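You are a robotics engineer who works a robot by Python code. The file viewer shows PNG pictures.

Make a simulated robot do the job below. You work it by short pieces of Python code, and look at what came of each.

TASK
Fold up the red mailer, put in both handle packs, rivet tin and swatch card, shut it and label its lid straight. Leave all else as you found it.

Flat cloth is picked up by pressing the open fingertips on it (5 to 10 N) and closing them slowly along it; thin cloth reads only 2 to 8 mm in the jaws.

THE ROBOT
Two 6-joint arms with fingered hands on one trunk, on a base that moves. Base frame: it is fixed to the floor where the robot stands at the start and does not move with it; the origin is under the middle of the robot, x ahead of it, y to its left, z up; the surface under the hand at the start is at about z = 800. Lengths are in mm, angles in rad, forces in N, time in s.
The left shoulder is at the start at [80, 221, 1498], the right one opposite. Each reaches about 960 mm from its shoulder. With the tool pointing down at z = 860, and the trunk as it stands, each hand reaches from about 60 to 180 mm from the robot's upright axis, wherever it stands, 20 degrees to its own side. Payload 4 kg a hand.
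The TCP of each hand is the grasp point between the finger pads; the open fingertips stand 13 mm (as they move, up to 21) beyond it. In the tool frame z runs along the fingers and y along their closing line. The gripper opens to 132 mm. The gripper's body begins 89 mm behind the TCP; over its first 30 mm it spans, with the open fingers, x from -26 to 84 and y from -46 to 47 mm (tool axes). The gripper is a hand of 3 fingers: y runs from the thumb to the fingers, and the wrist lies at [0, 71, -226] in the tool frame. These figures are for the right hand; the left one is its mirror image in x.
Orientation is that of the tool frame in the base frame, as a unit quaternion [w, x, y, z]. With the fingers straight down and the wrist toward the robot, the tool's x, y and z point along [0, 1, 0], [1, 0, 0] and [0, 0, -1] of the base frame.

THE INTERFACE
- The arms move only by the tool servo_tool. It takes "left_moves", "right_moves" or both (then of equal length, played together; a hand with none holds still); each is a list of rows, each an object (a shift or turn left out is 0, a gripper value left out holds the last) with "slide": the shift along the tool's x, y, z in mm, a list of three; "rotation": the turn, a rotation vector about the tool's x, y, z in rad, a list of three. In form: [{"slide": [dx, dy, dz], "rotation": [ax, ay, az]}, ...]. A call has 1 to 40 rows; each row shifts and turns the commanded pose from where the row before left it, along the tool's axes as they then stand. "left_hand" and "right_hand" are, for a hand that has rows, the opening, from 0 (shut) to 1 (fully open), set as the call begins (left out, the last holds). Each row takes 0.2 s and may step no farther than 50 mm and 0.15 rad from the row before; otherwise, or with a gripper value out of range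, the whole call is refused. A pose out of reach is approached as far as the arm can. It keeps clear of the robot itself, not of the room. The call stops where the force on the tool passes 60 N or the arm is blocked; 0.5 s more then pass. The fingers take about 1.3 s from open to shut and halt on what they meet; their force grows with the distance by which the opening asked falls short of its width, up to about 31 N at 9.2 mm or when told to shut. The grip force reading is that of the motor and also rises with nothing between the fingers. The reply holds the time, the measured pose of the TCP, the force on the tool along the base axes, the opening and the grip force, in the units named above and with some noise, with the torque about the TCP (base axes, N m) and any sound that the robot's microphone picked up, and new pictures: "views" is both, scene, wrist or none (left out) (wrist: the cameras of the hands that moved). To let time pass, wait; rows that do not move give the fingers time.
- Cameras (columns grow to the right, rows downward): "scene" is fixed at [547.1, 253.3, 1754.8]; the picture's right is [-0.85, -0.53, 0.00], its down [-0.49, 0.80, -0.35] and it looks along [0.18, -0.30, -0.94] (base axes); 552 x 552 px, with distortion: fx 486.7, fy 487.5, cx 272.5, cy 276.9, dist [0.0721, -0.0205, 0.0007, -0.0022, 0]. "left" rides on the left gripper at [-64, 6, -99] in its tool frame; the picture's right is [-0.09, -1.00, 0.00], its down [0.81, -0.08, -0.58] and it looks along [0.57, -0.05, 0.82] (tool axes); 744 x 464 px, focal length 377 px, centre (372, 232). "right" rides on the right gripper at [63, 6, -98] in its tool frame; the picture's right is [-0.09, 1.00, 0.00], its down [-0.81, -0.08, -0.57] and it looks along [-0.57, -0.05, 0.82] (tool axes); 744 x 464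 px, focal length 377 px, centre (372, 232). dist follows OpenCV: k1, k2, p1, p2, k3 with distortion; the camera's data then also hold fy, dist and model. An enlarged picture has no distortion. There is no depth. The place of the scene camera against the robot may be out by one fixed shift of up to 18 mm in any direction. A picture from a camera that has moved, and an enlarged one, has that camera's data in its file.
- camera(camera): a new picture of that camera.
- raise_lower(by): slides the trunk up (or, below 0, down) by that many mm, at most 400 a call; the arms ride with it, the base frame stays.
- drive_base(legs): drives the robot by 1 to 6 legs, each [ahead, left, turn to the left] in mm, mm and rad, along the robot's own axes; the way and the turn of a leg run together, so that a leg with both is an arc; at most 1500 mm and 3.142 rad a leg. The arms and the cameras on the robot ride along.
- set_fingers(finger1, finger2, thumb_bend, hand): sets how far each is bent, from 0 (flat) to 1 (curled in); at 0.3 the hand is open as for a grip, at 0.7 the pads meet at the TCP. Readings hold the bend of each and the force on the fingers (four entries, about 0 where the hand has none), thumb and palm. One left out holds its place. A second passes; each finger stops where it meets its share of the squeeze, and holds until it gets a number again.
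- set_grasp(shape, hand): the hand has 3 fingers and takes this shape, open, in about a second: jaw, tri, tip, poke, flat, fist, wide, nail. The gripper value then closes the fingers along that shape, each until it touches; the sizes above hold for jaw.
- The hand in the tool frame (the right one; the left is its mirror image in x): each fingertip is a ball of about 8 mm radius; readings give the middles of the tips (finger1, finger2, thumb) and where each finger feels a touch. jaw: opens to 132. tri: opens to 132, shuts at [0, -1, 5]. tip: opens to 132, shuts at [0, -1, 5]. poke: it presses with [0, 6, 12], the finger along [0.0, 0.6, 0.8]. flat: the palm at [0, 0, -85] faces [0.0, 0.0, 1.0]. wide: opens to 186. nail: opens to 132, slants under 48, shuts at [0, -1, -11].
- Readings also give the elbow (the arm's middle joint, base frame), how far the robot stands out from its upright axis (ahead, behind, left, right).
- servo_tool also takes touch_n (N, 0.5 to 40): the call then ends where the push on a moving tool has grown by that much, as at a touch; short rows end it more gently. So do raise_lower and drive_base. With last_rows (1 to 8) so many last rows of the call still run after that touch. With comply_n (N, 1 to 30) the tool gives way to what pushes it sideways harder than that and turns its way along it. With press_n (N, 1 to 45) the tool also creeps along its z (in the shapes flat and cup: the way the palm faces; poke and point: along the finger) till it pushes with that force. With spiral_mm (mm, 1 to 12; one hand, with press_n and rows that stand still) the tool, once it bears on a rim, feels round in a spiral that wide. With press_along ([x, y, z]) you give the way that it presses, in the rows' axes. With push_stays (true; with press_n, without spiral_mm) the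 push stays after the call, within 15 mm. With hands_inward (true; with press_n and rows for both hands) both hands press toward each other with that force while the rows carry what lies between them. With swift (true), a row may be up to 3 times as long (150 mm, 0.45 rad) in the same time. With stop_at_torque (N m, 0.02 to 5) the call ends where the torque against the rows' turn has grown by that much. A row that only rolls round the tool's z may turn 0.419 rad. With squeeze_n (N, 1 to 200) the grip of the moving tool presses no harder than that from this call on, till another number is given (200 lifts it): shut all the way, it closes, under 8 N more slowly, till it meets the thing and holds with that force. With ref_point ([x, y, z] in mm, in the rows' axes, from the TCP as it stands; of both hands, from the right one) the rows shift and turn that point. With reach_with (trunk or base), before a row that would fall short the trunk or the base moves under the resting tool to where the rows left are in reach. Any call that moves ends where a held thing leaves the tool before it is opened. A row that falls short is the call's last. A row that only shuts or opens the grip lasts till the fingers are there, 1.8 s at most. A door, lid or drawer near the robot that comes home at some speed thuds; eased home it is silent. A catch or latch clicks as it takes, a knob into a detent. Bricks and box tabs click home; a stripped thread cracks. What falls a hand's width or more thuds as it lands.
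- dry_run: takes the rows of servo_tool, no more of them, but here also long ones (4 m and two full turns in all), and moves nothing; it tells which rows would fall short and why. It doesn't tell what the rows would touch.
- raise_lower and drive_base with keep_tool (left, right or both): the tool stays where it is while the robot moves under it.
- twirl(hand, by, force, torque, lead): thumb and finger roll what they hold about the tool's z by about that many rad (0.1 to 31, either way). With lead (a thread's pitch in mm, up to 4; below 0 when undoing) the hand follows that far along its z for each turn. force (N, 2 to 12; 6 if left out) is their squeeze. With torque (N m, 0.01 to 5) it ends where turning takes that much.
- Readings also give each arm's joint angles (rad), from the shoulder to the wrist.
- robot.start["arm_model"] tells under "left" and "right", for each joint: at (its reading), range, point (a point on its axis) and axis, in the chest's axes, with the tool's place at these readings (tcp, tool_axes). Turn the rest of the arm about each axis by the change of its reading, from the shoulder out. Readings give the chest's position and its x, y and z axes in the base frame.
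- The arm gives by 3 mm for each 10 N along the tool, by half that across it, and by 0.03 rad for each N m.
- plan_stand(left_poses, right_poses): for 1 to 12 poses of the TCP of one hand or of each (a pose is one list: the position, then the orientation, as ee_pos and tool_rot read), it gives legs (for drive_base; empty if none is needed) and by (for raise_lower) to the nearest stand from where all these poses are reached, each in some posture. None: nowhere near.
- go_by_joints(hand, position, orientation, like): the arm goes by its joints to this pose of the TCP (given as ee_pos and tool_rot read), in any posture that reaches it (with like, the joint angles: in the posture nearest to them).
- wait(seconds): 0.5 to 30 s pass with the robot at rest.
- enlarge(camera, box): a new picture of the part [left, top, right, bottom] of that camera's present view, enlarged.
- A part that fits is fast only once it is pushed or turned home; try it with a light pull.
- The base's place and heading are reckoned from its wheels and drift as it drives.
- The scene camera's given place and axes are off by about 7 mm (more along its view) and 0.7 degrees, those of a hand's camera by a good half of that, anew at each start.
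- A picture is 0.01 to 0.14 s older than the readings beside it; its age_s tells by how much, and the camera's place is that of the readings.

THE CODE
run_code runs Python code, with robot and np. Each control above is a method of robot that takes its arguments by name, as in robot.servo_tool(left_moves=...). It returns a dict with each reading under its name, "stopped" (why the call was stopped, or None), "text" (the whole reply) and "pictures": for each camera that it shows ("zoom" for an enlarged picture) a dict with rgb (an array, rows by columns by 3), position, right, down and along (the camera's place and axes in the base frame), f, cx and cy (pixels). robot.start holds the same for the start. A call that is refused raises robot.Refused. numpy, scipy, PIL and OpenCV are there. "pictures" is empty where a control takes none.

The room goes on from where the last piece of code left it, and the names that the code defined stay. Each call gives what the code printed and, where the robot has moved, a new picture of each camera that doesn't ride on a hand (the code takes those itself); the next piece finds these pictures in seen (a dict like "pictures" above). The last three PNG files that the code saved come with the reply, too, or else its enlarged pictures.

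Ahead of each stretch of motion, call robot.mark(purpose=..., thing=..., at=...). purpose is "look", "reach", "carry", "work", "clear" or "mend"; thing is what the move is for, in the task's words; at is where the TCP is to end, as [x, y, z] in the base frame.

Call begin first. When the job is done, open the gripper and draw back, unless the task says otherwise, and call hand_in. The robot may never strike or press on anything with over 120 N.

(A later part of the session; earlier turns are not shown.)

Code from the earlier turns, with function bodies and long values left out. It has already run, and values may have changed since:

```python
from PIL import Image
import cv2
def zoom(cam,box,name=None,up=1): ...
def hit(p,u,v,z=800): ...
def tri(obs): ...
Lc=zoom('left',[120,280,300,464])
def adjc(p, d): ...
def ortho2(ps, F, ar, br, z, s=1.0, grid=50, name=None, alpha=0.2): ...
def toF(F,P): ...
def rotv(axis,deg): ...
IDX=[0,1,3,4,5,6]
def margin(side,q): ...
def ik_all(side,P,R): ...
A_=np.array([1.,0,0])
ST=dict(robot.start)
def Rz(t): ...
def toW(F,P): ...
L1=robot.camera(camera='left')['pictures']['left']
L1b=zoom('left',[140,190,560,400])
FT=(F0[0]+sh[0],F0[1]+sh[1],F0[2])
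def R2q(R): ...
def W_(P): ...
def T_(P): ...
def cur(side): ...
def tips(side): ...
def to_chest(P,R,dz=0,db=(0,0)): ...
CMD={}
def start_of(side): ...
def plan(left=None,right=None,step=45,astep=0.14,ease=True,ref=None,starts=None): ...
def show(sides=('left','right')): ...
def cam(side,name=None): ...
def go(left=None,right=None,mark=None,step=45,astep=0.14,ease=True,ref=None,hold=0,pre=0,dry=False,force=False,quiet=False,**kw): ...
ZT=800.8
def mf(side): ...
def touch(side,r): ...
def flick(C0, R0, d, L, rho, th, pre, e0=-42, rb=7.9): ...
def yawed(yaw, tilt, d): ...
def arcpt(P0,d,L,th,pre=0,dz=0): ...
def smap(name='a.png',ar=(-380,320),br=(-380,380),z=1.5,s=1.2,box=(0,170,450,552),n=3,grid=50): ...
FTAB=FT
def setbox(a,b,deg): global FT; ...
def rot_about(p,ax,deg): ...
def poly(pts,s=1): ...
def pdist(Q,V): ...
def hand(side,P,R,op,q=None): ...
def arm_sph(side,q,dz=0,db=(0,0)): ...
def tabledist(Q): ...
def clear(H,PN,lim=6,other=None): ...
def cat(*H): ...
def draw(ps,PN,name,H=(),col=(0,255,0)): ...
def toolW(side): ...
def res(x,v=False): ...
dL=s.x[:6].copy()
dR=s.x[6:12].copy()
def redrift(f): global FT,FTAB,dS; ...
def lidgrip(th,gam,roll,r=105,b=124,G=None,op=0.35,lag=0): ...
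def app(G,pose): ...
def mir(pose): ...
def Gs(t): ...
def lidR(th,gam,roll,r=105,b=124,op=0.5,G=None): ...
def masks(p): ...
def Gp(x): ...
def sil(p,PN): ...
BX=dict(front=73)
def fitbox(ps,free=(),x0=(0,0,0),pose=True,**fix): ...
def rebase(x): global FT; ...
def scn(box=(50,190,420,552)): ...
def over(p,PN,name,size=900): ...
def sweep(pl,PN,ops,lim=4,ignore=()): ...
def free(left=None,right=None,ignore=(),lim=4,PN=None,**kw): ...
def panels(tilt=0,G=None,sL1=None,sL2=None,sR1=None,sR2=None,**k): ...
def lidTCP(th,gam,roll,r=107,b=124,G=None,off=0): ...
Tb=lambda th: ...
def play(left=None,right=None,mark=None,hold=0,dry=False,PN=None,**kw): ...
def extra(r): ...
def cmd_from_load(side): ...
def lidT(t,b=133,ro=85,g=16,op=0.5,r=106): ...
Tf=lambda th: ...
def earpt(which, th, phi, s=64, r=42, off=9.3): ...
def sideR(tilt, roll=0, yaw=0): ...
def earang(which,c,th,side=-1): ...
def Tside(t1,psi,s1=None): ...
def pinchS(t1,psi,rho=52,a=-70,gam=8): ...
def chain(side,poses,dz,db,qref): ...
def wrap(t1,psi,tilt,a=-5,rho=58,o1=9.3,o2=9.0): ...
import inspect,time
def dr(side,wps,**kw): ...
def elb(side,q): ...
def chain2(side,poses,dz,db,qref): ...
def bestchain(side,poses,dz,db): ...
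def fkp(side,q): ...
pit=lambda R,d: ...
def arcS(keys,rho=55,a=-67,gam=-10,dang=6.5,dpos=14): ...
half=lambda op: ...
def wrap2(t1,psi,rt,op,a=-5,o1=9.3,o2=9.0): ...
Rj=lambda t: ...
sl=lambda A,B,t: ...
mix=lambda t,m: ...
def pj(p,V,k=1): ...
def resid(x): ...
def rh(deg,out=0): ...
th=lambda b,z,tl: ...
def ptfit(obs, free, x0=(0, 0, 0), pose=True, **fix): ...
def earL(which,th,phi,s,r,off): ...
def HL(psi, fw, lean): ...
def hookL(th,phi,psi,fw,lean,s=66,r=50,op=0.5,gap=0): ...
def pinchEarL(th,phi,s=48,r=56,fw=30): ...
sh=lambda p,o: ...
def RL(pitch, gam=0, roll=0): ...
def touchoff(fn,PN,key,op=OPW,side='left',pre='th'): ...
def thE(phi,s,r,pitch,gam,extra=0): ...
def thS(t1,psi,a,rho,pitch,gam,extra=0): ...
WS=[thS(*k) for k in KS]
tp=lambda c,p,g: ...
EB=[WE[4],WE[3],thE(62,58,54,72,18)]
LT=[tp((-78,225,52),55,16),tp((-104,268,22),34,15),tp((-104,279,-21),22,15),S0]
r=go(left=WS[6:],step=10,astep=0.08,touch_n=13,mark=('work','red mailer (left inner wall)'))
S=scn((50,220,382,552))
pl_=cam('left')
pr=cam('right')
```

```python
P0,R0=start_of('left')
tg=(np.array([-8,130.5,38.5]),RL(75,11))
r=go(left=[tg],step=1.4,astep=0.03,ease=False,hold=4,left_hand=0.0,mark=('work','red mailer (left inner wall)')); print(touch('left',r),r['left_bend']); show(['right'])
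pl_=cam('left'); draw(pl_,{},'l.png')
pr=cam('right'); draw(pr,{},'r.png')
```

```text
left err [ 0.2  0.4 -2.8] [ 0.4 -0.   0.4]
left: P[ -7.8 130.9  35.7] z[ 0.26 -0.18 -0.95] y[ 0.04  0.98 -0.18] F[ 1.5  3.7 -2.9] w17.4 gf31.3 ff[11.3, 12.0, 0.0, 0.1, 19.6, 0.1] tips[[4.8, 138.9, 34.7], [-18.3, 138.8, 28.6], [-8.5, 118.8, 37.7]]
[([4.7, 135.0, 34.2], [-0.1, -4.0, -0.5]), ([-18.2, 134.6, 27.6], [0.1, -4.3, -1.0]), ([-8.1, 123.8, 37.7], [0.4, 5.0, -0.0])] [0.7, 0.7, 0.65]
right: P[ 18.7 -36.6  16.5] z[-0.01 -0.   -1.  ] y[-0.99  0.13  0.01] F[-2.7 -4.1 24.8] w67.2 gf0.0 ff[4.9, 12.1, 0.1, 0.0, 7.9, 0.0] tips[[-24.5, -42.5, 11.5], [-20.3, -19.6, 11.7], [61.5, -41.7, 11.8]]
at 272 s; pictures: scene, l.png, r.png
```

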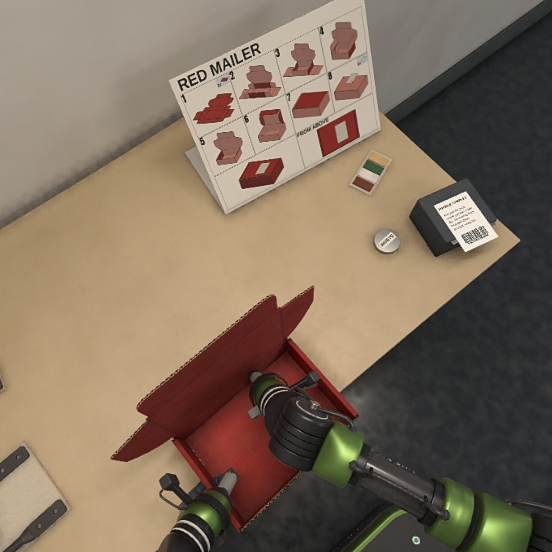

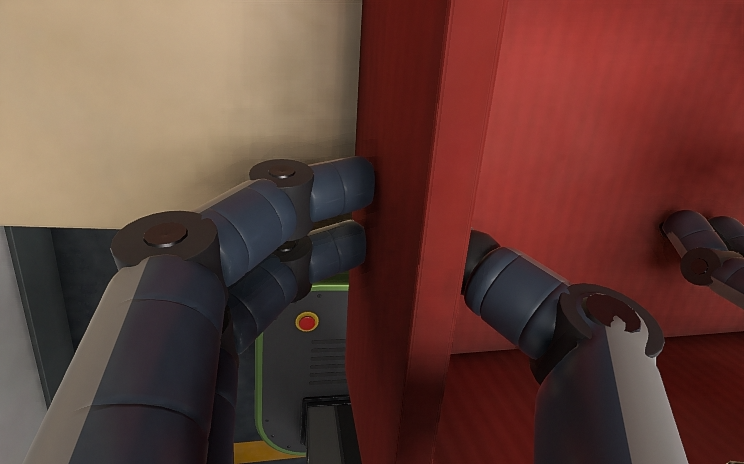

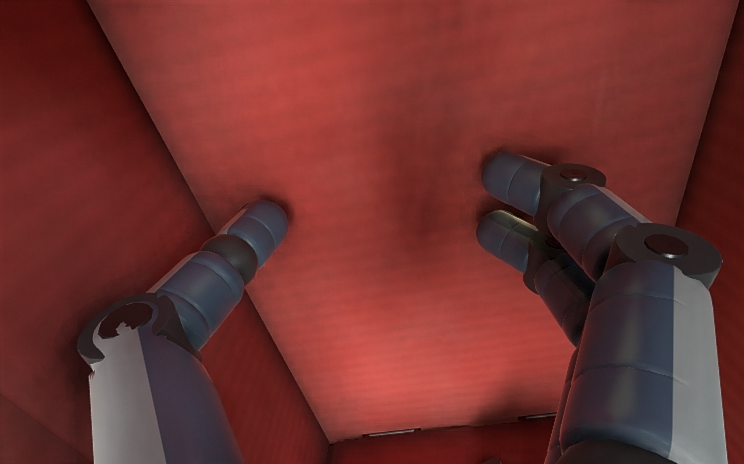

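```python
P0,R0=start_of('left'); T=tips('left'); c=(T[0]+T[1])/4+T[2]/2
tg=app(rot_about(c,A_,9),(P0,R0)); tg=(tg[0]+np.array([0,1.5,-1.]),tg[1]); print(tg[1][:,1].round(2))
r=go(left=[tg],step=2,astep=0.04,ease=False,hold=4,press_n=18,press_along=[float(v) for v in R0.T@np.array([0,0,-1.])],mark=('work','red mailer (left inner wall, tabs)')); print(touch('left',r)); show(['right'])
pr=cam('right'); p=adjc(zoom('right',[310,380,590,464]),dR); over(p,{},'z.png')
```

```text
[ 0.05  1.   -0.03]
  left err [ 0.7  0.4 -4.2] [-0.1 -0.7  0.2]
 >> ['heard: click, click']
left: P[ -7.3 131.8  33.5] z[ 0.27 -0.04 -0.96] y[ 0.05  1.   -0.03] F[-2.6  3.3 17.9] w17.8 gf31.2 ff[15.5, 15.4, 0.0, 0.1, 28.1, 0.1] tips[[5.5, 140.4, 34.8], [-17.5, 140.1, 28.5], [-8.0, 119.5, 33.7]]
[([5.0, 135.2, 35.0], [-0.5, -5.2, 0.2]), ([-17.8, 136.0, 29.1], [-0.3, -4.1, 0.6]), ([-7.7, 126.3, 33.1], [0.3, 6.8, -0.6])]
right: P[ 18.3 -36.5  16.6] z[-0.01 -0.   -1.  ] y[-0.99  0.13  0.01] F[-0.  -4.3 25.1] w67.2 gf0.1 ff[7.3, 10.9, 0.1, 0.0, 6.5, 0.0] tips[[-24.0, -43.3, 11.9], [-20.6, -19.4, 11.8], [61.2, -41.6, 11.9]]
at 274 s; pictures: scene, z.png
```

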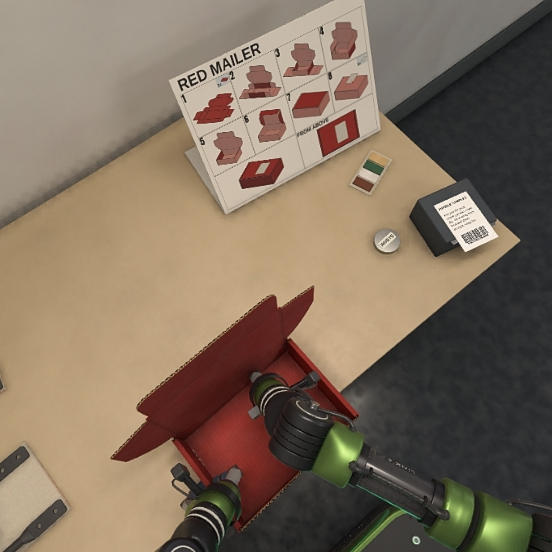

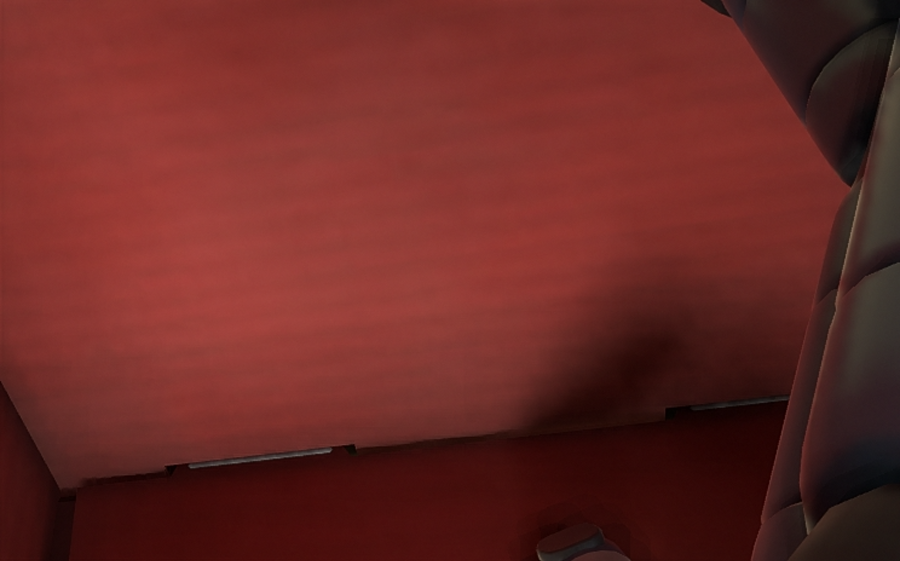

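```python
BX.update(sL1=90,sL2=180)
Z=scn((0,430,122,552)); over(Z,{},'z.png')
Z2=scn((0,330,90,420)); over(Z2,{},'z2.png',600)
Z3=scn((335,135,515,315)); over(Z3,{},'z3.png')
import os,glob; print(sorted(glob.glob('*.png'))); print(os.getcwd())
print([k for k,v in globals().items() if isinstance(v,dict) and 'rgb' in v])
```

```text
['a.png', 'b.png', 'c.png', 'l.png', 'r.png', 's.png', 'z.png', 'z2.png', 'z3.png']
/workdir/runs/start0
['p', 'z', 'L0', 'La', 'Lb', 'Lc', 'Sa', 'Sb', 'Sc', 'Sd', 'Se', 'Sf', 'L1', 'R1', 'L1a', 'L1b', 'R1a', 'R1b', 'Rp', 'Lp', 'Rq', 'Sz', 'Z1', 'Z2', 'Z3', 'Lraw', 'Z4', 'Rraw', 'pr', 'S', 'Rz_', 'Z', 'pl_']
at 274 s; pictures: z.png, z2.png, z3.png
```

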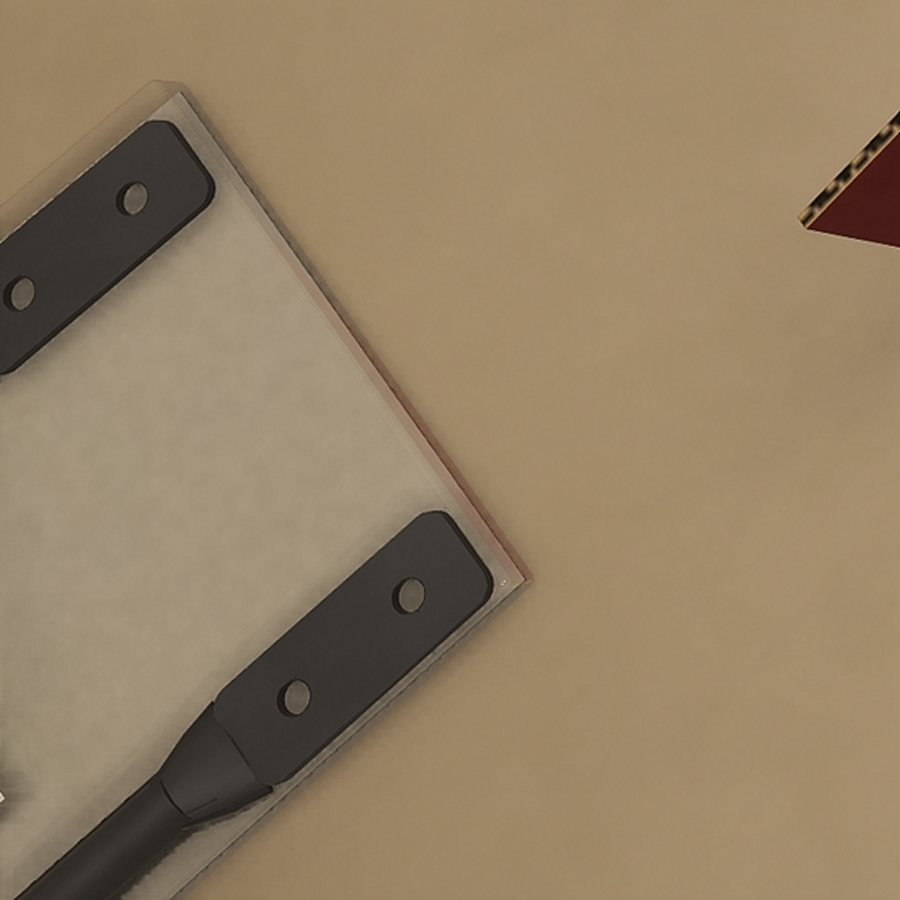

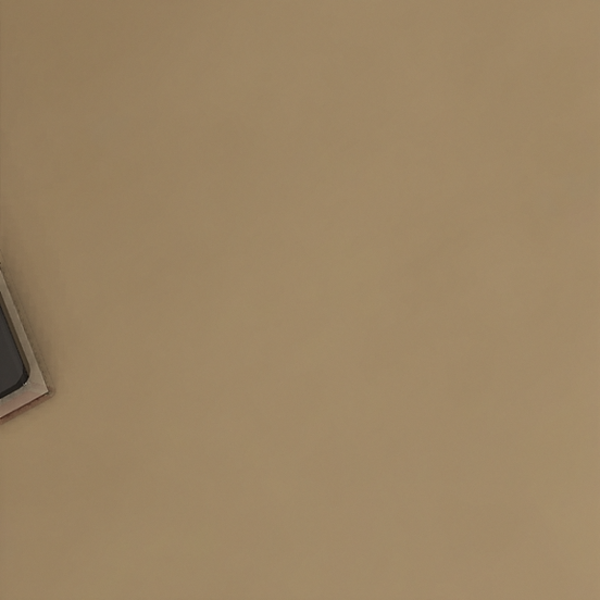

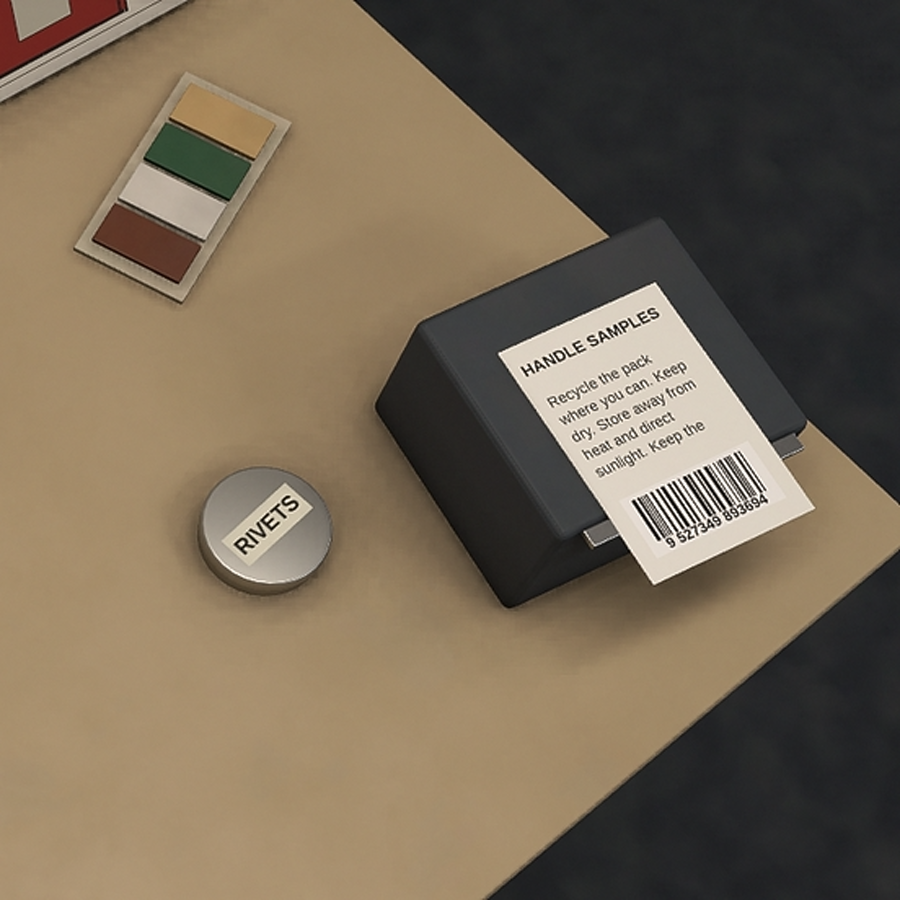

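```python
names=['L0','La','Lb','Lc','L1','L1a','L1b','Lp','Lraw']
ims=[]
for n in names:
    im=Image.fromarray(globals()[n]['rgb']).resize((496,310)); a_=np.array(im); cv2.putText(a_,n,(5,25),0,0.9,(0,255,0),2); ims.append(a_)
Image.fromarray(np.vstack([np.hstack(ims[i:i+3]) for i in(0,3,6)])).save('a.png')
print([(n,globals()[n]['rgb'].shape,np.round(globals()[n]['position']).tolist()) for n in names])
```

```text
[('L0', (464, 744, 3), [696.0, 112.0, 1132.0]), ('La', (464, 744, 3), [696.0, 112.0, 1132.0]), ('Lb', (464, 744, 3), [696.0, 112.0, 1132.0]), ('Lc', (464, 744, 3), [696.0, 112.0, 1132.0]), ('L1', (464, 744, 3), [927.0, 211.0, 1132.0]), ('L1a', (464, 744, 3), [927.0, 211.0, 1132.0]), ('L1b', (464, 744, 3), [927.0, 211.0, 1132.0]), ('Lp', (464, 744, 3), [686.0, 285.0, 913.0]), ('Lraw', (464, 744, 3), [710.0, 217.0, 914.0])]
at 274 s; pictures: a.png
```

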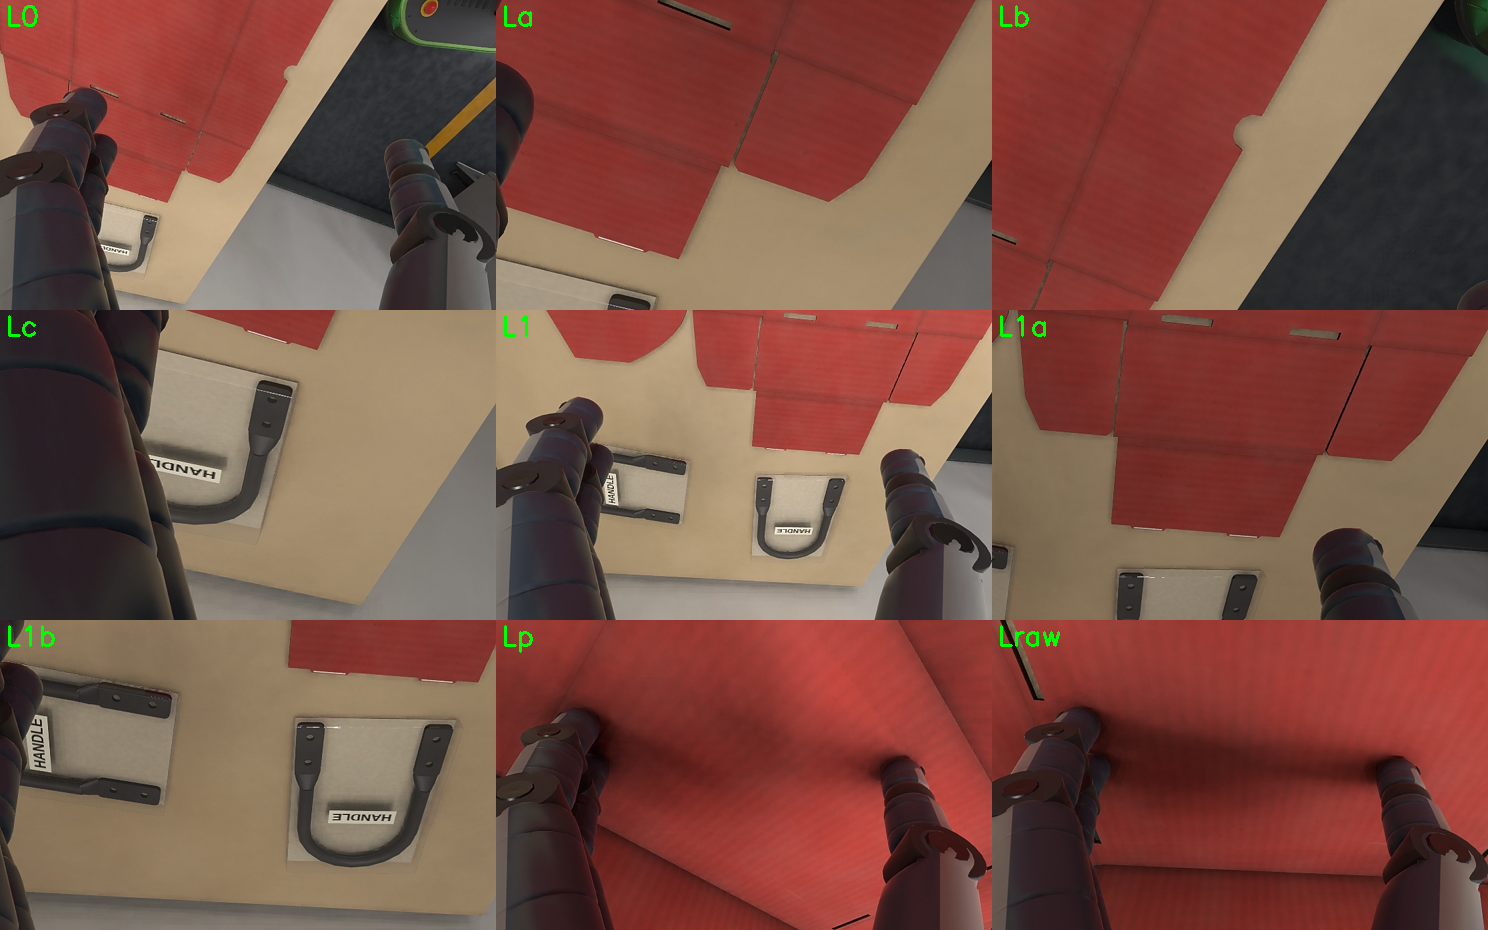

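```python
def grid(p,name,box,k=3):
    im=np.array(Image.fromarray(p['rgb']).crop(box).resize(((box[2]-box[0])*k,(box[3]-box[1])*k),Image.LANCZOS)).astype(float)
    lo,hi=np.percentile(im,2),np.percentile(im,99.5); im=np.clip((im-lo)/(hi-lo),0,1)**1.6*255
    Image.fromarray(im.astype(np.uint8)).save(name)
grid(L1b,'a.png',(410,120,720,400),4); grid(Lc,'b.png',(210,30,480,370),3)
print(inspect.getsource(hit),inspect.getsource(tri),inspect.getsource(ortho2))
```

```text
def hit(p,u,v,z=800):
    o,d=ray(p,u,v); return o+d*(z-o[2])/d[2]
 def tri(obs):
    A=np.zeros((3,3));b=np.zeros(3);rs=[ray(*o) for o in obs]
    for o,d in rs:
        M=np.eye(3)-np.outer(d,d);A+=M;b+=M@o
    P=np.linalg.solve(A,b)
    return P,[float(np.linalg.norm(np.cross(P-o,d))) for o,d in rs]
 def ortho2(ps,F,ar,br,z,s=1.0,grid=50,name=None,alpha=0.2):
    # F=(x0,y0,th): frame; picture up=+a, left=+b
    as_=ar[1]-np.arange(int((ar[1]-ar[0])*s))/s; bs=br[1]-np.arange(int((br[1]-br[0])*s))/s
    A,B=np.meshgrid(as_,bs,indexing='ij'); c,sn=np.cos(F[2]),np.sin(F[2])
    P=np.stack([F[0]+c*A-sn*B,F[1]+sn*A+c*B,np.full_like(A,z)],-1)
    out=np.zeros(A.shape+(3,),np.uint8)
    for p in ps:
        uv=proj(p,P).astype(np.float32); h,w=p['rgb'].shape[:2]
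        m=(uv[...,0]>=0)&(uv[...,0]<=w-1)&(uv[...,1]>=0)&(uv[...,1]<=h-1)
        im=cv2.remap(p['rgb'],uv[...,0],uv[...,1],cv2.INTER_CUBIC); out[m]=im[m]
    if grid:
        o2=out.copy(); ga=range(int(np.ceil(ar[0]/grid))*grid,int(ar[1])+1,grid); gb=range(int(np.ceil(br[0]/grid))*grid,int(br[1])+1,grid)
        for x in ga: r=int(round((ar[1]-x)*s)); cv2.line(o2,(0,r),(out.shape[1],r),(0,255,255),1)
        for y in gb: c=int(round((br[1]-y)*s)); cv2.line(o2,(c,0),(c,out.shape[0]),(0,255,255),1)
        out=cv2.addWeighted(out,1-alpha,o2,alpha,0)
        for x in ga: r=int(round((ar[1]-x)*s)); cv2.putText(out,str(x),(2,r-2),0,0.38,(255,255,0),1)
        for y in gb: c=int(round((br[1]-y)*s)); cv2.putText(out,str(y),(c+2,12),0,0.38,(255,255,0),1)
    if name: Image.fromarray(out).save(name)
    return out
at 274 s; pictures: a.png, b.png
```

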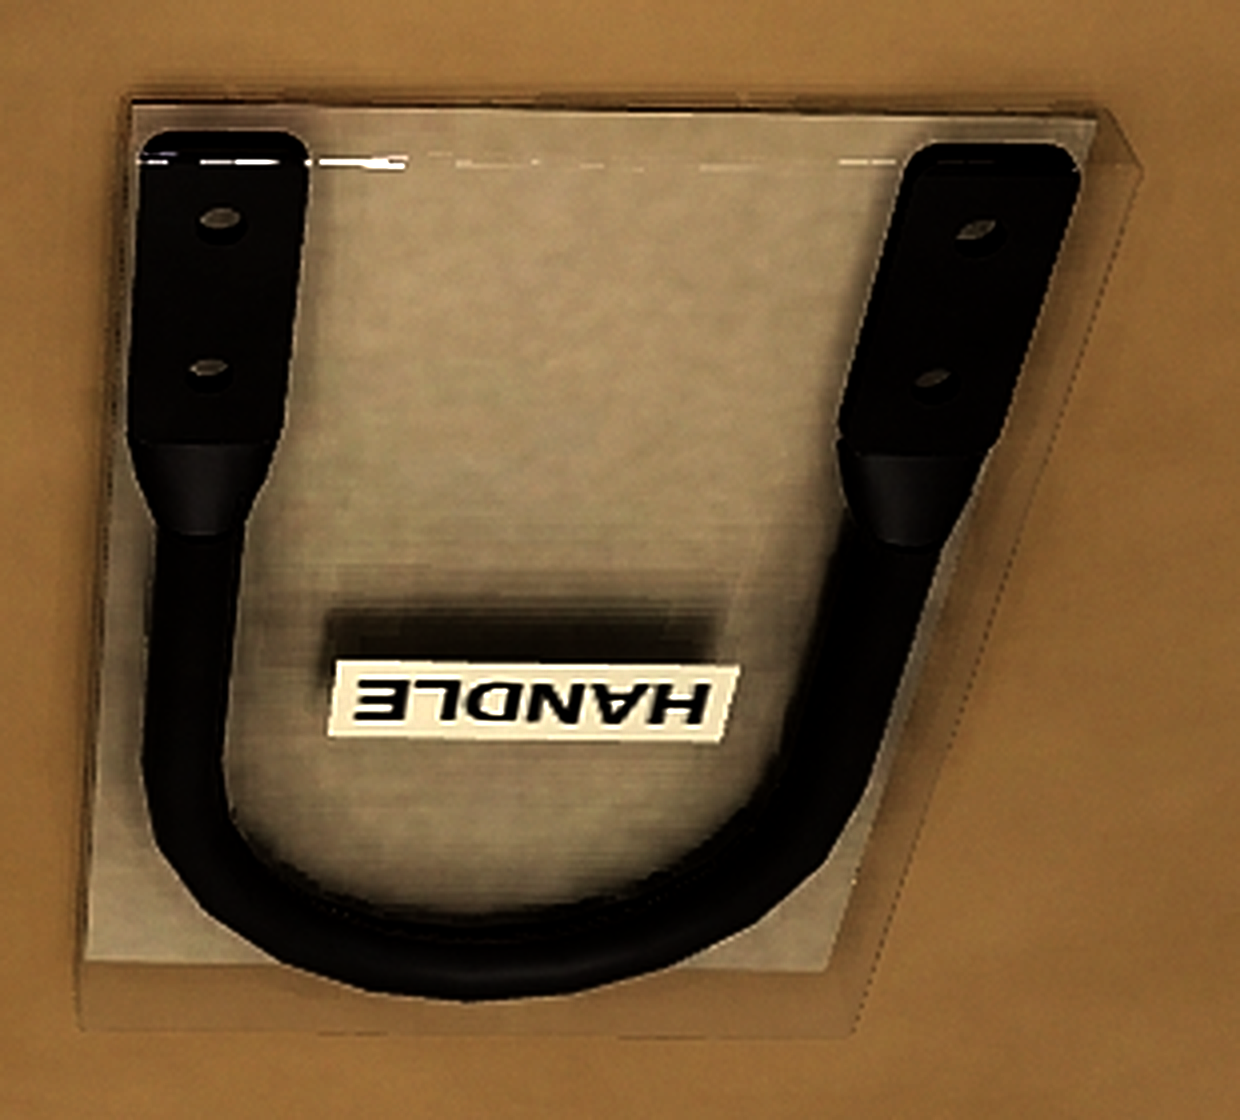

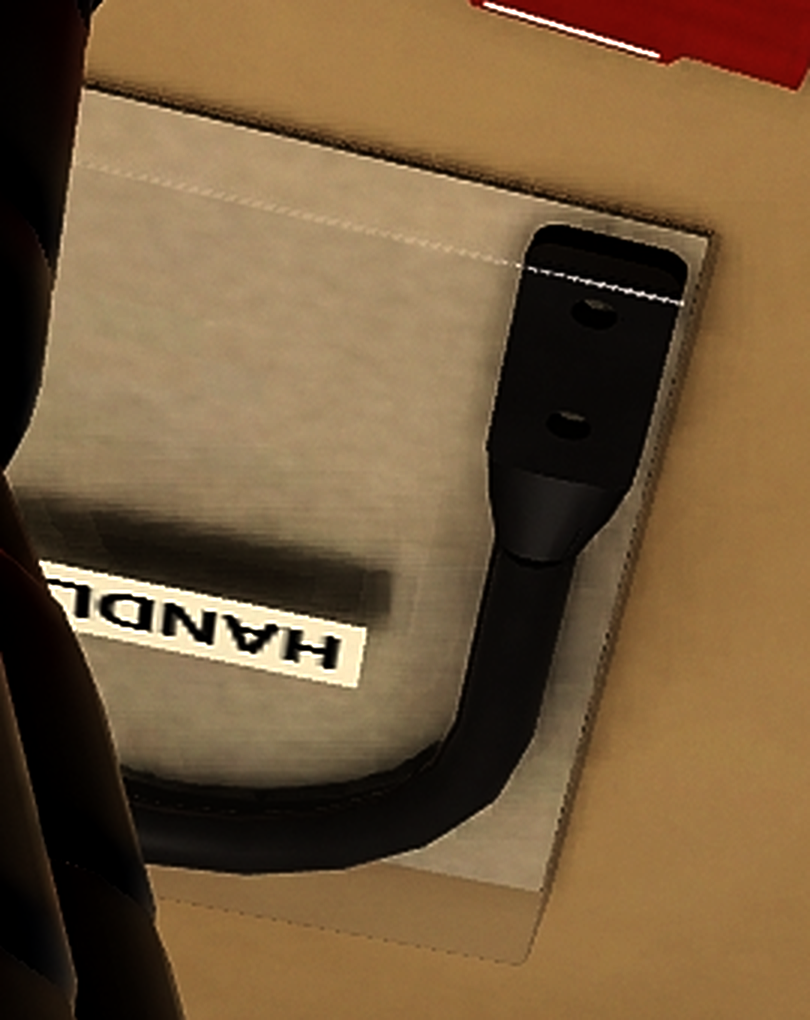

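```python
Pq=adjc(L1b,dL); U4=lambda u,v:(410+(u+.5)/4-.5,120+(v+.5)/4-.5)
cb=[hit(Pq,*U4(*c),ZT+2) for c in[(131,104),(1096,120),(826,968),(86,960)]]
print('card',[round(float(np.linalg.norm(cb[i]-cb[(i+1)%4])),1) for i in range(4)],[toF(FTAB,c)[:2].round(0).tolist() for c in cb])
b1=hit(Pq,*U4(1107,110),ZT); b0=hit(Pq,*U4(122,97),ZT); print('box width',np.linalg.norm(b1-b0))
for h in(14,17,20,23):
    t=[hit(Pq,*U4(*c),ZT+h) for c in[(1143,172),(853,1037),(80,1030)]]; print(h,(t[0]-b1)[:2].round(1),np.linalg.norm(t[0]-t[1]).round(1),np.linalg.norm(t[2]-t[1]).round(1))
# scene camera, present frame
kz=900/Z['rgb'].shape[1]; uz=lambda u,v:((u+.5)/kz-.5,(v+.5)/kz-.5)
c0=hit(Z,*uz(181,92),ZT+2); c1=hit(Z,*uz(525,579),ZT+2); print('scene card edge',toF(FTAB,c0).round(1),toF(FTAB,c1).round(1),np.linalg.norm(c0-c1))
e0=hit(Z,*uz(183,85),ZT); print('bottom',toF(FTAB,e0).round(1),[toF(FTAB,hit(Z,*uz(157,78),ZT+h)).round(1) for h in(15,20,25)], toF(FTAB,hit(Z,*uz(533,578),ZT)).round(1))
kz2=600/Z2['rgb'].shape[1]; print('pack2 corner',toF(FTAB,hit(Z2,(48+.5)/kz2-.5,(393+.5)/kz2-.5,ZT+2)).round(1),toF(FTAB,hit(Z2,(1+.5)/kz2-.5,(268+.5)/kz2-.5,ZT+2)).round(1))
ortho2([adjc(L1,dL)],FTAB,(-230,480),(250,700),ZT+2,s=1.5,name='a.png');
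```

```text
card [150.5, 217.3, 150.2, 217.4] [[70.0, 352.0], [-81.0, 344.0], [-94.0, 561.0], [56.0, 569.0]]
box width 154.14276383006555
14 [-0.7  1.4] 222.1 154.9
17 [ 0.3 -1.4] 220.0 153.5
20 [ 1.3 -4.2] 217.9 152.0
23 [ 2.3 -6.9] 215.8 150.5
scene card edge [ 70.5 355.1   2. ] [-79.1 344.4   2. ] 150.00513097413125
bottom [ 72.3 354.6   0. ] [array([ 72.7, 353.7,  15. ]), array([ 71., 352.,  20.]), array([ 69.2, 350.2,  25. ])] [-79.8 343.5   0. ]
pack2 corner [178.3 338.4   2. ] [219.5 332.1   2. ]
at 274 s; pictures: a.png
```

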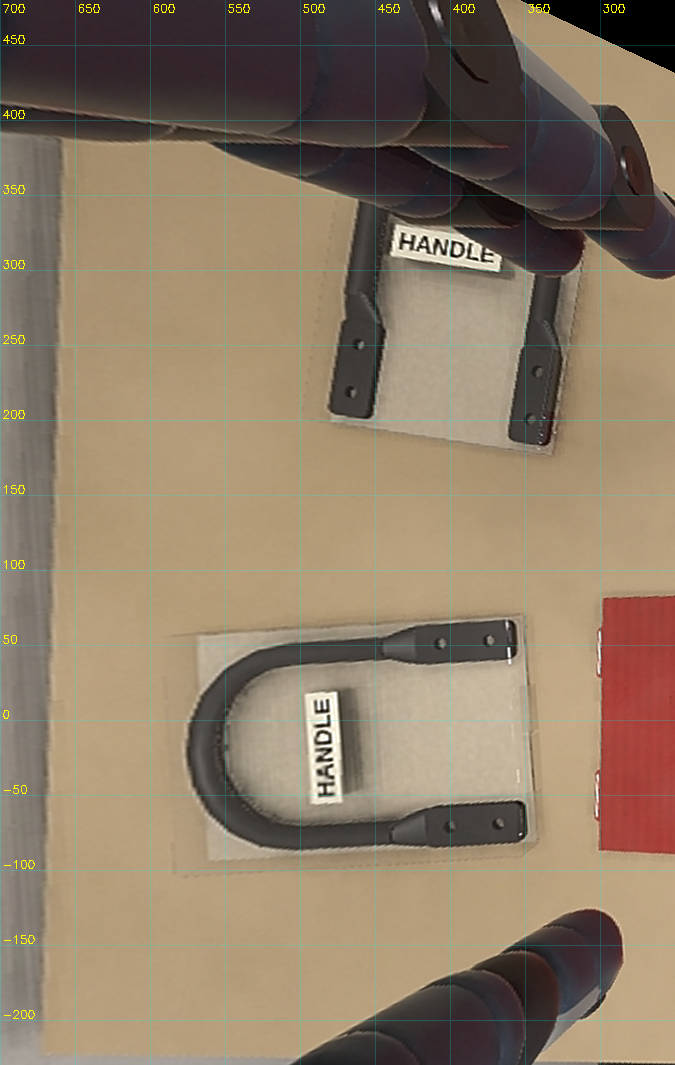

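```python
cmd_from_load('left'); cmd_from_load('right')
Pl,Rl=cur('left'); Pr,Rr=cur('right')
tb_=toF(FTAB,W_((0,0,0))); yw=np.degrees(FT[2]-FTAB[2]); print(tb_.round(1),yw)
tgtc=T_(toW(FTAB,(-108,0,0))); G=Gp((tgtc[0],tgtc[1],-yw)); print(tgtc.round(1))
L1_=(Pl+np.array([0,-1,0.8]),Rl); L2_=app(G,L1_)
R1_=(Pr+np.array([-6,-4,112]),Rr)
R2_=[(np.array([0,-130,160.]),yawed(150,8,A_)),(np.array([-10,-290,170.]),yawed(110,15,A_))]
pl=plan(left=[L1_],right=[R1_]); print(sweep(pl,panels(**BX),{'left':0.08},6,ignore=('L','base','table')))
pl=plan(left=[L2_],right=R2_,starts={'left':L1_,'right':R1_}); print(len(pl['left'][1]),sweep({'right':pl['right']},panels(**BX),{},15),sweep({'right':pl['right']},panels(G=G,**BX),{},15))
pl=go(left=[L1_,L2_],right=[R1_]+R2_,dry=True)
```

```text
[-192.1   -1.2    0. ] 2.8250000000000024
[84.1 -2.9  0. ]
{}
10 {} {}
 left: n=12 ik err 0.2 margin 0.58 jump 0.05 q_end [ 0.02  0.43  0.    1.09  0.76 -1.38  1.32]
 right: n=12 ik err 0.0 margin 0.38 jump 0.14 q_end [-0.03  0.19  0.    1.83 -0.64 -1.49 -1.98]
DRY ['every row is in reach']
at 274 s; pictures: scene
```

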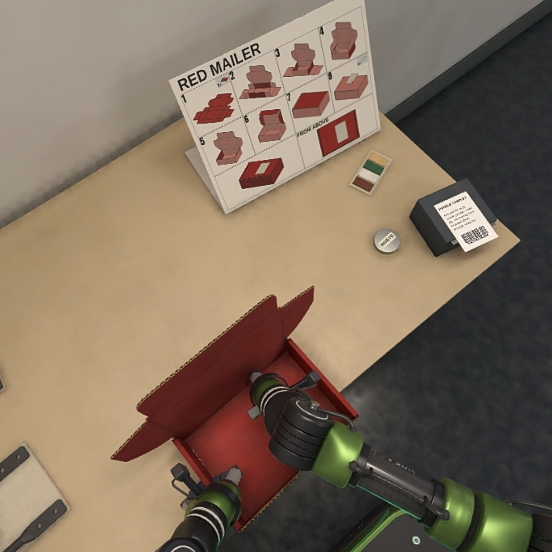

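```python
import contextlib
@contextlib.contextmanager
def stand(a,b,deg,z):
    global FT
    sv=(ST['chest position'],ST['chest axes'],FT); p=toW(FTAB,(a,b,0)); h=FTAB[2]+np.radians(deg)
    ST['chest position']=[p[0],p[1],z]; ST['chest axes']=Rz(h).T.tolist(); FT=FTAB
    try: yield
    finally: ST['chest position'],ST['chest axes'],FT=sv
def reach(side,pose):
    out=[]
    for q in ik_all(side,*to_chest(np.array(pose[0],float),pose[1])):
        if q[5]>0 and abs(q[4])>1.7: continue
        e=elb(side,q); out.append((round(float(min(margin(side,q),q[1]+0.39)),2),int(np.hypot(e[0],e[1])),q.round(1)[IDX].tolist()))
    return max(out) if out else None
def packR(psi,lean=0,tilt=0):  # y at psi, hand's top leaning toward tool +x by lean, then y raised by tilt
    R=yawed(psi,0,A_); return rotv(R[:,0],-tilt)@rotv(R[:,1],-lean)@R
print(packR(0,10,15).round(2))
PK1=(np.array([-12.1,458.1,6]),packR(4.1,8)); PK2=(np.array([297.1,396.3,6]),packR(81.3,8)); PB=(np.array([-108,0,28.]),packR(0,8,15))
x_,y_,h_=ST['robot x, y, heading']; print('base now',toF(FTAB,(x_,y_,ZT)).round(0),np.degrees(h_-FTAB[2]))
for st in[(-420,100,0,1425),(-420,100,0,1500),(-380,60,10,1425),(-380,60,10,1500),(-380,120,0,1370),(-400,20,15,1470),(-450,0,10,1500),(-500,0,10,1500)]:
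    with stand(*st): print(st,[reach('left',p) for p in(PK1,PK2,PB)])
```

```text
[[ 0.04  0.97  0.25]
 [ 0.98  0.   -0.17]
 [-0.17  0.26 -0.95]]
base now [-775.  -22.    0.] -0.29565308765501846
(-420, 100, 0, 1425) [None, None, (0.11, 217, [-0.9, -0.0, 1.7, 0.4, -1.9, 0.9])]
(-420, 100, 0, 1500) [None, None, (0.31, 215, [-0.9, 0.0, 1.5, 0.4, -1.7, 0.8])]
(-380, 60, 10, 1425) [None, None, (0.08, 225, [-1.0, -0.1, 1.8, 0.4, -1.9, 0.9])]
(-380, 60, 10, 1500) [None, None, (0.28, 222, [-1.0, -0.0, 1.5, 0.4, -1.7, 0.8])]
(-380, 120, 0, 1370) [None, (0.37, 429, [0.2, 0.7, 0.8, 0.7, -1.6, 1.1]), (0.01, 214, [-1.0, -0.0, 1.9, 0.5, -2.0, 1.1])]
(-400, 20, 15, 1470) [None, None, (0.14, 223, [-0.9, -0.0, 1.6, 0.4, -1.9, 0.7])]
(-450, 0, 10, 1500) [(0.23, 438, [0.3, 0.6, 0.4, -0.2, -1.8, -0.5]), None, (0.2, 222, [-0.7, -0.0, 1.5, 0.3, -1.8, 0.5])]
(-500, 0, 10, 1500) [None, None, (0.2, 220, [-0.7, 0.1, 1.4, 0.3, -1.8, 0.5])]
at 274 s; pictures: none, as the robot has not moved
```

```python
t0=time.time()
def bestz(side,pose,a,b,h,zs):
    o=[]
    for z in zs:
        with stand(a,b,h,z): r_=reach(side,pose)
        if r_: o.append((r_[0],z,r_[1]))
    return o
ZS=(1300,1370,1440,1510,1570)
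for a in(-440,-380):
  for b in(20,100,180):
    for h in(0,20):
        print((a,b,h),[bestz('left',p,a,b,h,ZS) for p in(PK1,PK2,PB)])
print(time.time()-t0)
Lbase=cam('left','l.png')
```

```text
(-440, 20, 0) [[(0.1, 1510, 390)], [], [(0.06, 1440, 235), (0.25, 1510, 232), (0.35, 1570, 227)]]
(-440, 20, 20) [[], [], [(0.05, 1440, 203), (0.25, 1510, 201), (0.44, 1570, 196)]]
(-440, 100, 0) [[(0.01, 1510, 339), (0.29, 1570, 380)], [(0.39, 1300, 489)], [(0.14, 1440, 214), (0.33, 1510, 212), (0.5, 1570, 207)]]
(-440, 100, 20) [[(0.2, 1510, 379)], [], [(0.13, 1440, 177), (0.34, 1510, 175), (0.55, 1570, 172)]]
(-440, 180, 0) [[(0.21, 1570, 334)], [(0.4, 1300, 455)], [(0.04, 1370, 191), (0.22, 1440, 192), (0.42, 1510, 190), (0.63, 1570, 191)]]
(-440, 180, 20) [[(0.12, 1510, 332)], [], [(0.06, 1370, 153), (0.25, 1440, 153), (0.47, 1510, 154)]]
(-380, 20, 0) [[(0.03, 1510, 337), (0.27, 1570, 375)], [(0.16, 1300, 468), (0.38, 1370, 485)], [(0.12, 1440, 259), (0.18, 1510, 255), (0.23, 1570, 245)]]
(-380, 20, 20) [[(0.12, 1510, 369)], [], [(0.06, 1440, 222), (0.26, 1510, 218), (0.41, 1570, 207)]]
(-380, 100, 0) [[(0.18, 1570, 317)], [(0.19, 1300, 431), (0.36, 1370, 438)], [(0.18, 1440, 227), (0.34, 1510, 223), (0.39, 1570, 213)]]
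(-380, 100, 20) [[(0.03, 1510, 318), (0.36, 1570, 364)], [], [(0.14, 1440, 186), (0.33, 1510, 181), (0.52, 1570, 171)]]
(-380, 180, 0) [[(0.14, 1570, 281)], [(0.24, 1300, 402), (0.41, 1370, 406), (0.41, 1440, 436)], [(0.07, 1370, 188), (0.25, 1440, 189), (0.44, 1510, 186), (0.59, 1570, 179)]]
(-380, 180, 20) [[(0.26, 1570, 311)], [(0.35, 1300, 420)], [(0.05, 1370, 146), (0.23, 1440, 147), (0.44, 1510, 142), (0.59, 1570, 136)]]
15.221373081207275
at 274 s; pictures: l.png
```

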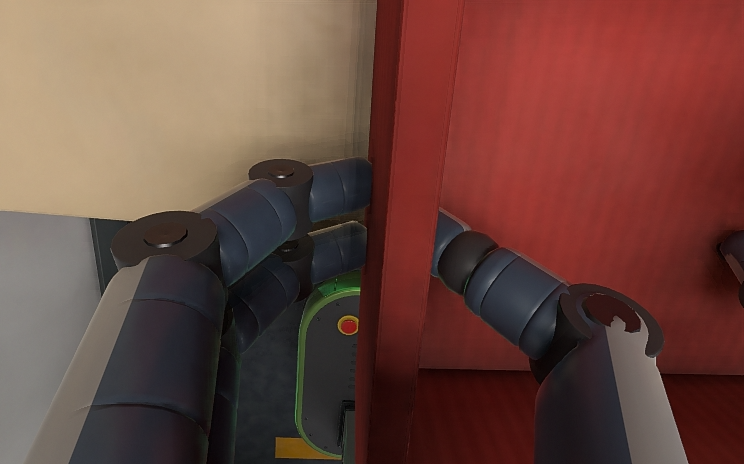

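```python
x_,y_,h_=ST['robot x, y, heading']; RF=(x_,y_,h_)
for z in(250,300,350,400):
    f=lambda u,v: toF(RF,hit(Lbase,u,v,z))[:2].round(0).tolist()
    print(z,'front',f(345,277),'rear',f(335,460),'left',f(296,400),'pillar fl',f(342,400),'pillar rl',f(338,443))
```

```text
250 front [257.0, 152.0] rear [-248.0, 139.0] left [-65.0, 241.0] pillar fl [-60.0, 136.0] pillar rl [-192.0, 136.0]
300 front [282.0, 153.0] rear [-187.0, 141.0] left [-17.0, 236.0] pillar fl [-12.0, 138.0] pillar rl [-135.0, 138.0]
350 front [307.0, 154.0] rear [-126.0, 143.0] left [31.0, 230.0] pillar fl [36.0, 140.0] pillar rl [-78.0, 140.0]
400 front [332.0, 155.0] rear [-65.0, 145.0] left [79.0, 225.0] pillar fl [83.0, 142.0] pillar rl [-21.0, 142.0]
at 274 s; pictures: none, as the robot has not moved
```

```python
go(left=[L1_],right=[R1_],step=40,mark=('clear','red mailer (base)','right'),quiet=True)
CMD.pop('right',None)
R2_=[(np.array([-15,-130,165.]),yawed(150,8,A_)),(np.array([-70,-280,190.]),yawed(105,20,A_))]
r=go(left=[L2_],right=R2_,mark=('carry','red mailer','left'))
rebase((tgtc[0],tgtc[1],-yw))
S=scn(); x,PN=fitbox([S],free=('back','front')); over(S,panels(**BX),'s.png')
pr=cam('right'); draw(pr,panels(**BX),'r.png')
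```

```text
left err [-1.4 -1.  -0.4] [ 0.3  0.6 -0.2]
  right err [-1.3 -0.8 -0. ] [ 0.2  0.2 -0. ]
left: P[ 81.8 127.   33.9] z[ 0.25 -0.05 -0.97] y[ 0.1   0.99 -0.03] F[-4.5  0.   9.8] w17.5 gf31.2 ff[12.5, 14.6, 0.0, 0.0, 27.5, 0.1] tips[[94.2, 134.1, 34.5], [72.1, 136.4, 27.7], [80.4, 114.8, 34.1]]
right: P[ -71.3 -280.8  190. ] z[ 0.34  0.   -0.94] y[-0.24  0.97 -0.09] F[-1.5  0.1 -0.1] w65.3 gf0.0 ff[0.1, 0.0, 0.0, 0.1, 0.0, 0.0] tips[[-90.6, -245.0, 178.6], [-68.9, -238.3, 185.7], [-59.7, -321.2, 189.5]]
box in table frame [-108.   -0.] 0.0
fit [-8.  -2.  -2.7] {'back': 87.0, 'front': 94.5} 1753
at 279 s; pictures: scene, s.png, r.png
```

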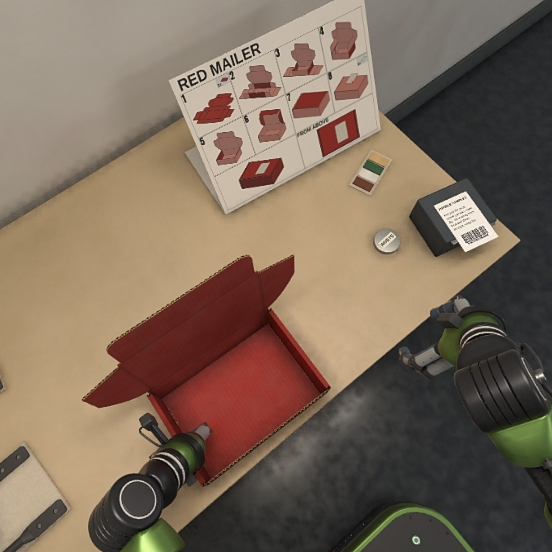

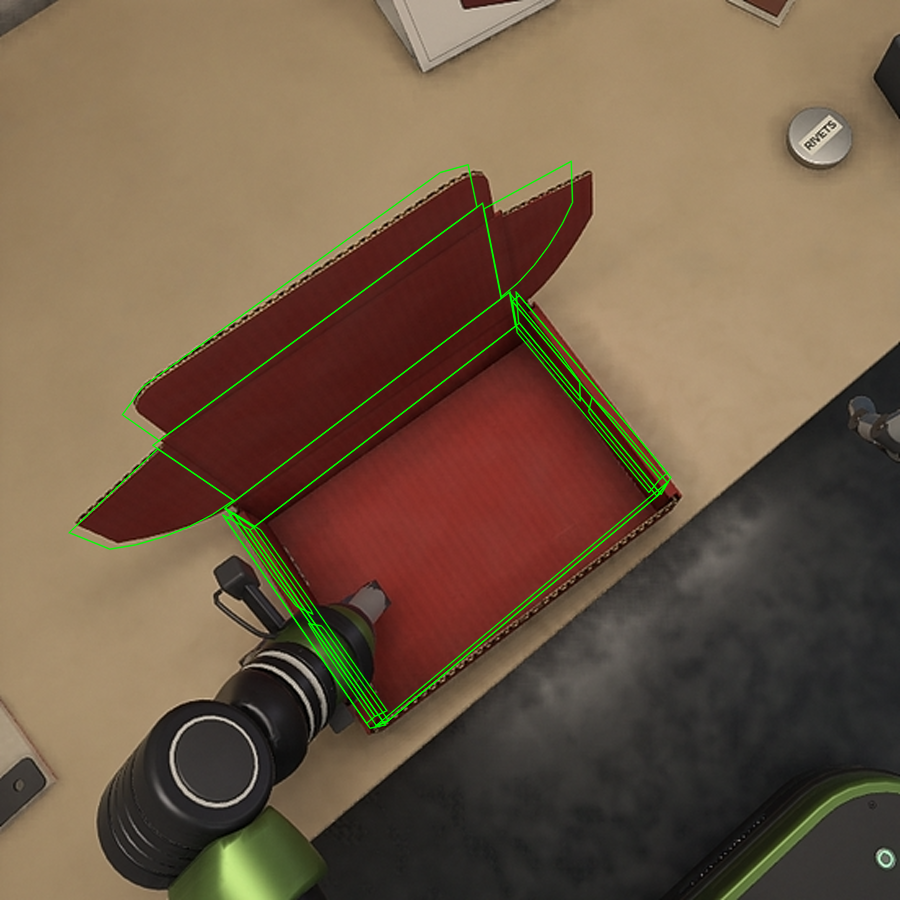

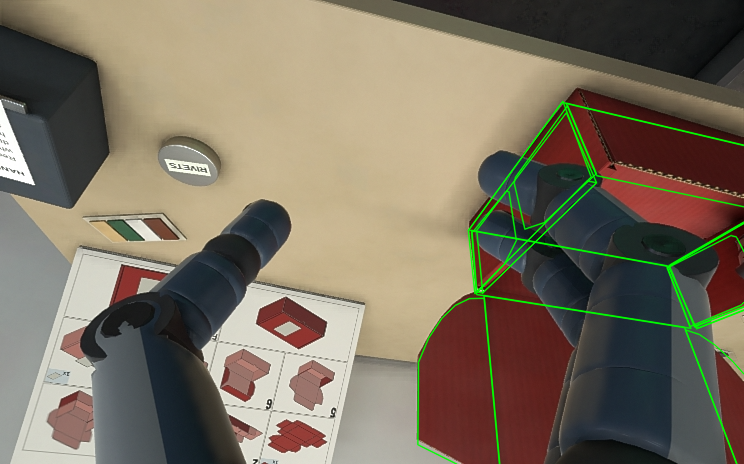

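```python
Sc_=scn((345,145,400,200)); over(Sc_,{},'z.png')
Rc_=adjc(zoom('right',[70,125,240,255]),dR); over(Rc_,{},'z2.png',1100)
Rl_=adjc(zoom('right',[0,20,200,220]),dR); over(Rl_,{},'z3.png',900)
print(Sc_['rgb'].shape,Rc_['rgb'].shape,Rl_['rgb'].shape)
```

```text
(552, 552, 3) (464, 744, 3) (464, 744, 3)
at 279 s; pictures: z.png, z2.png, z3.png
```

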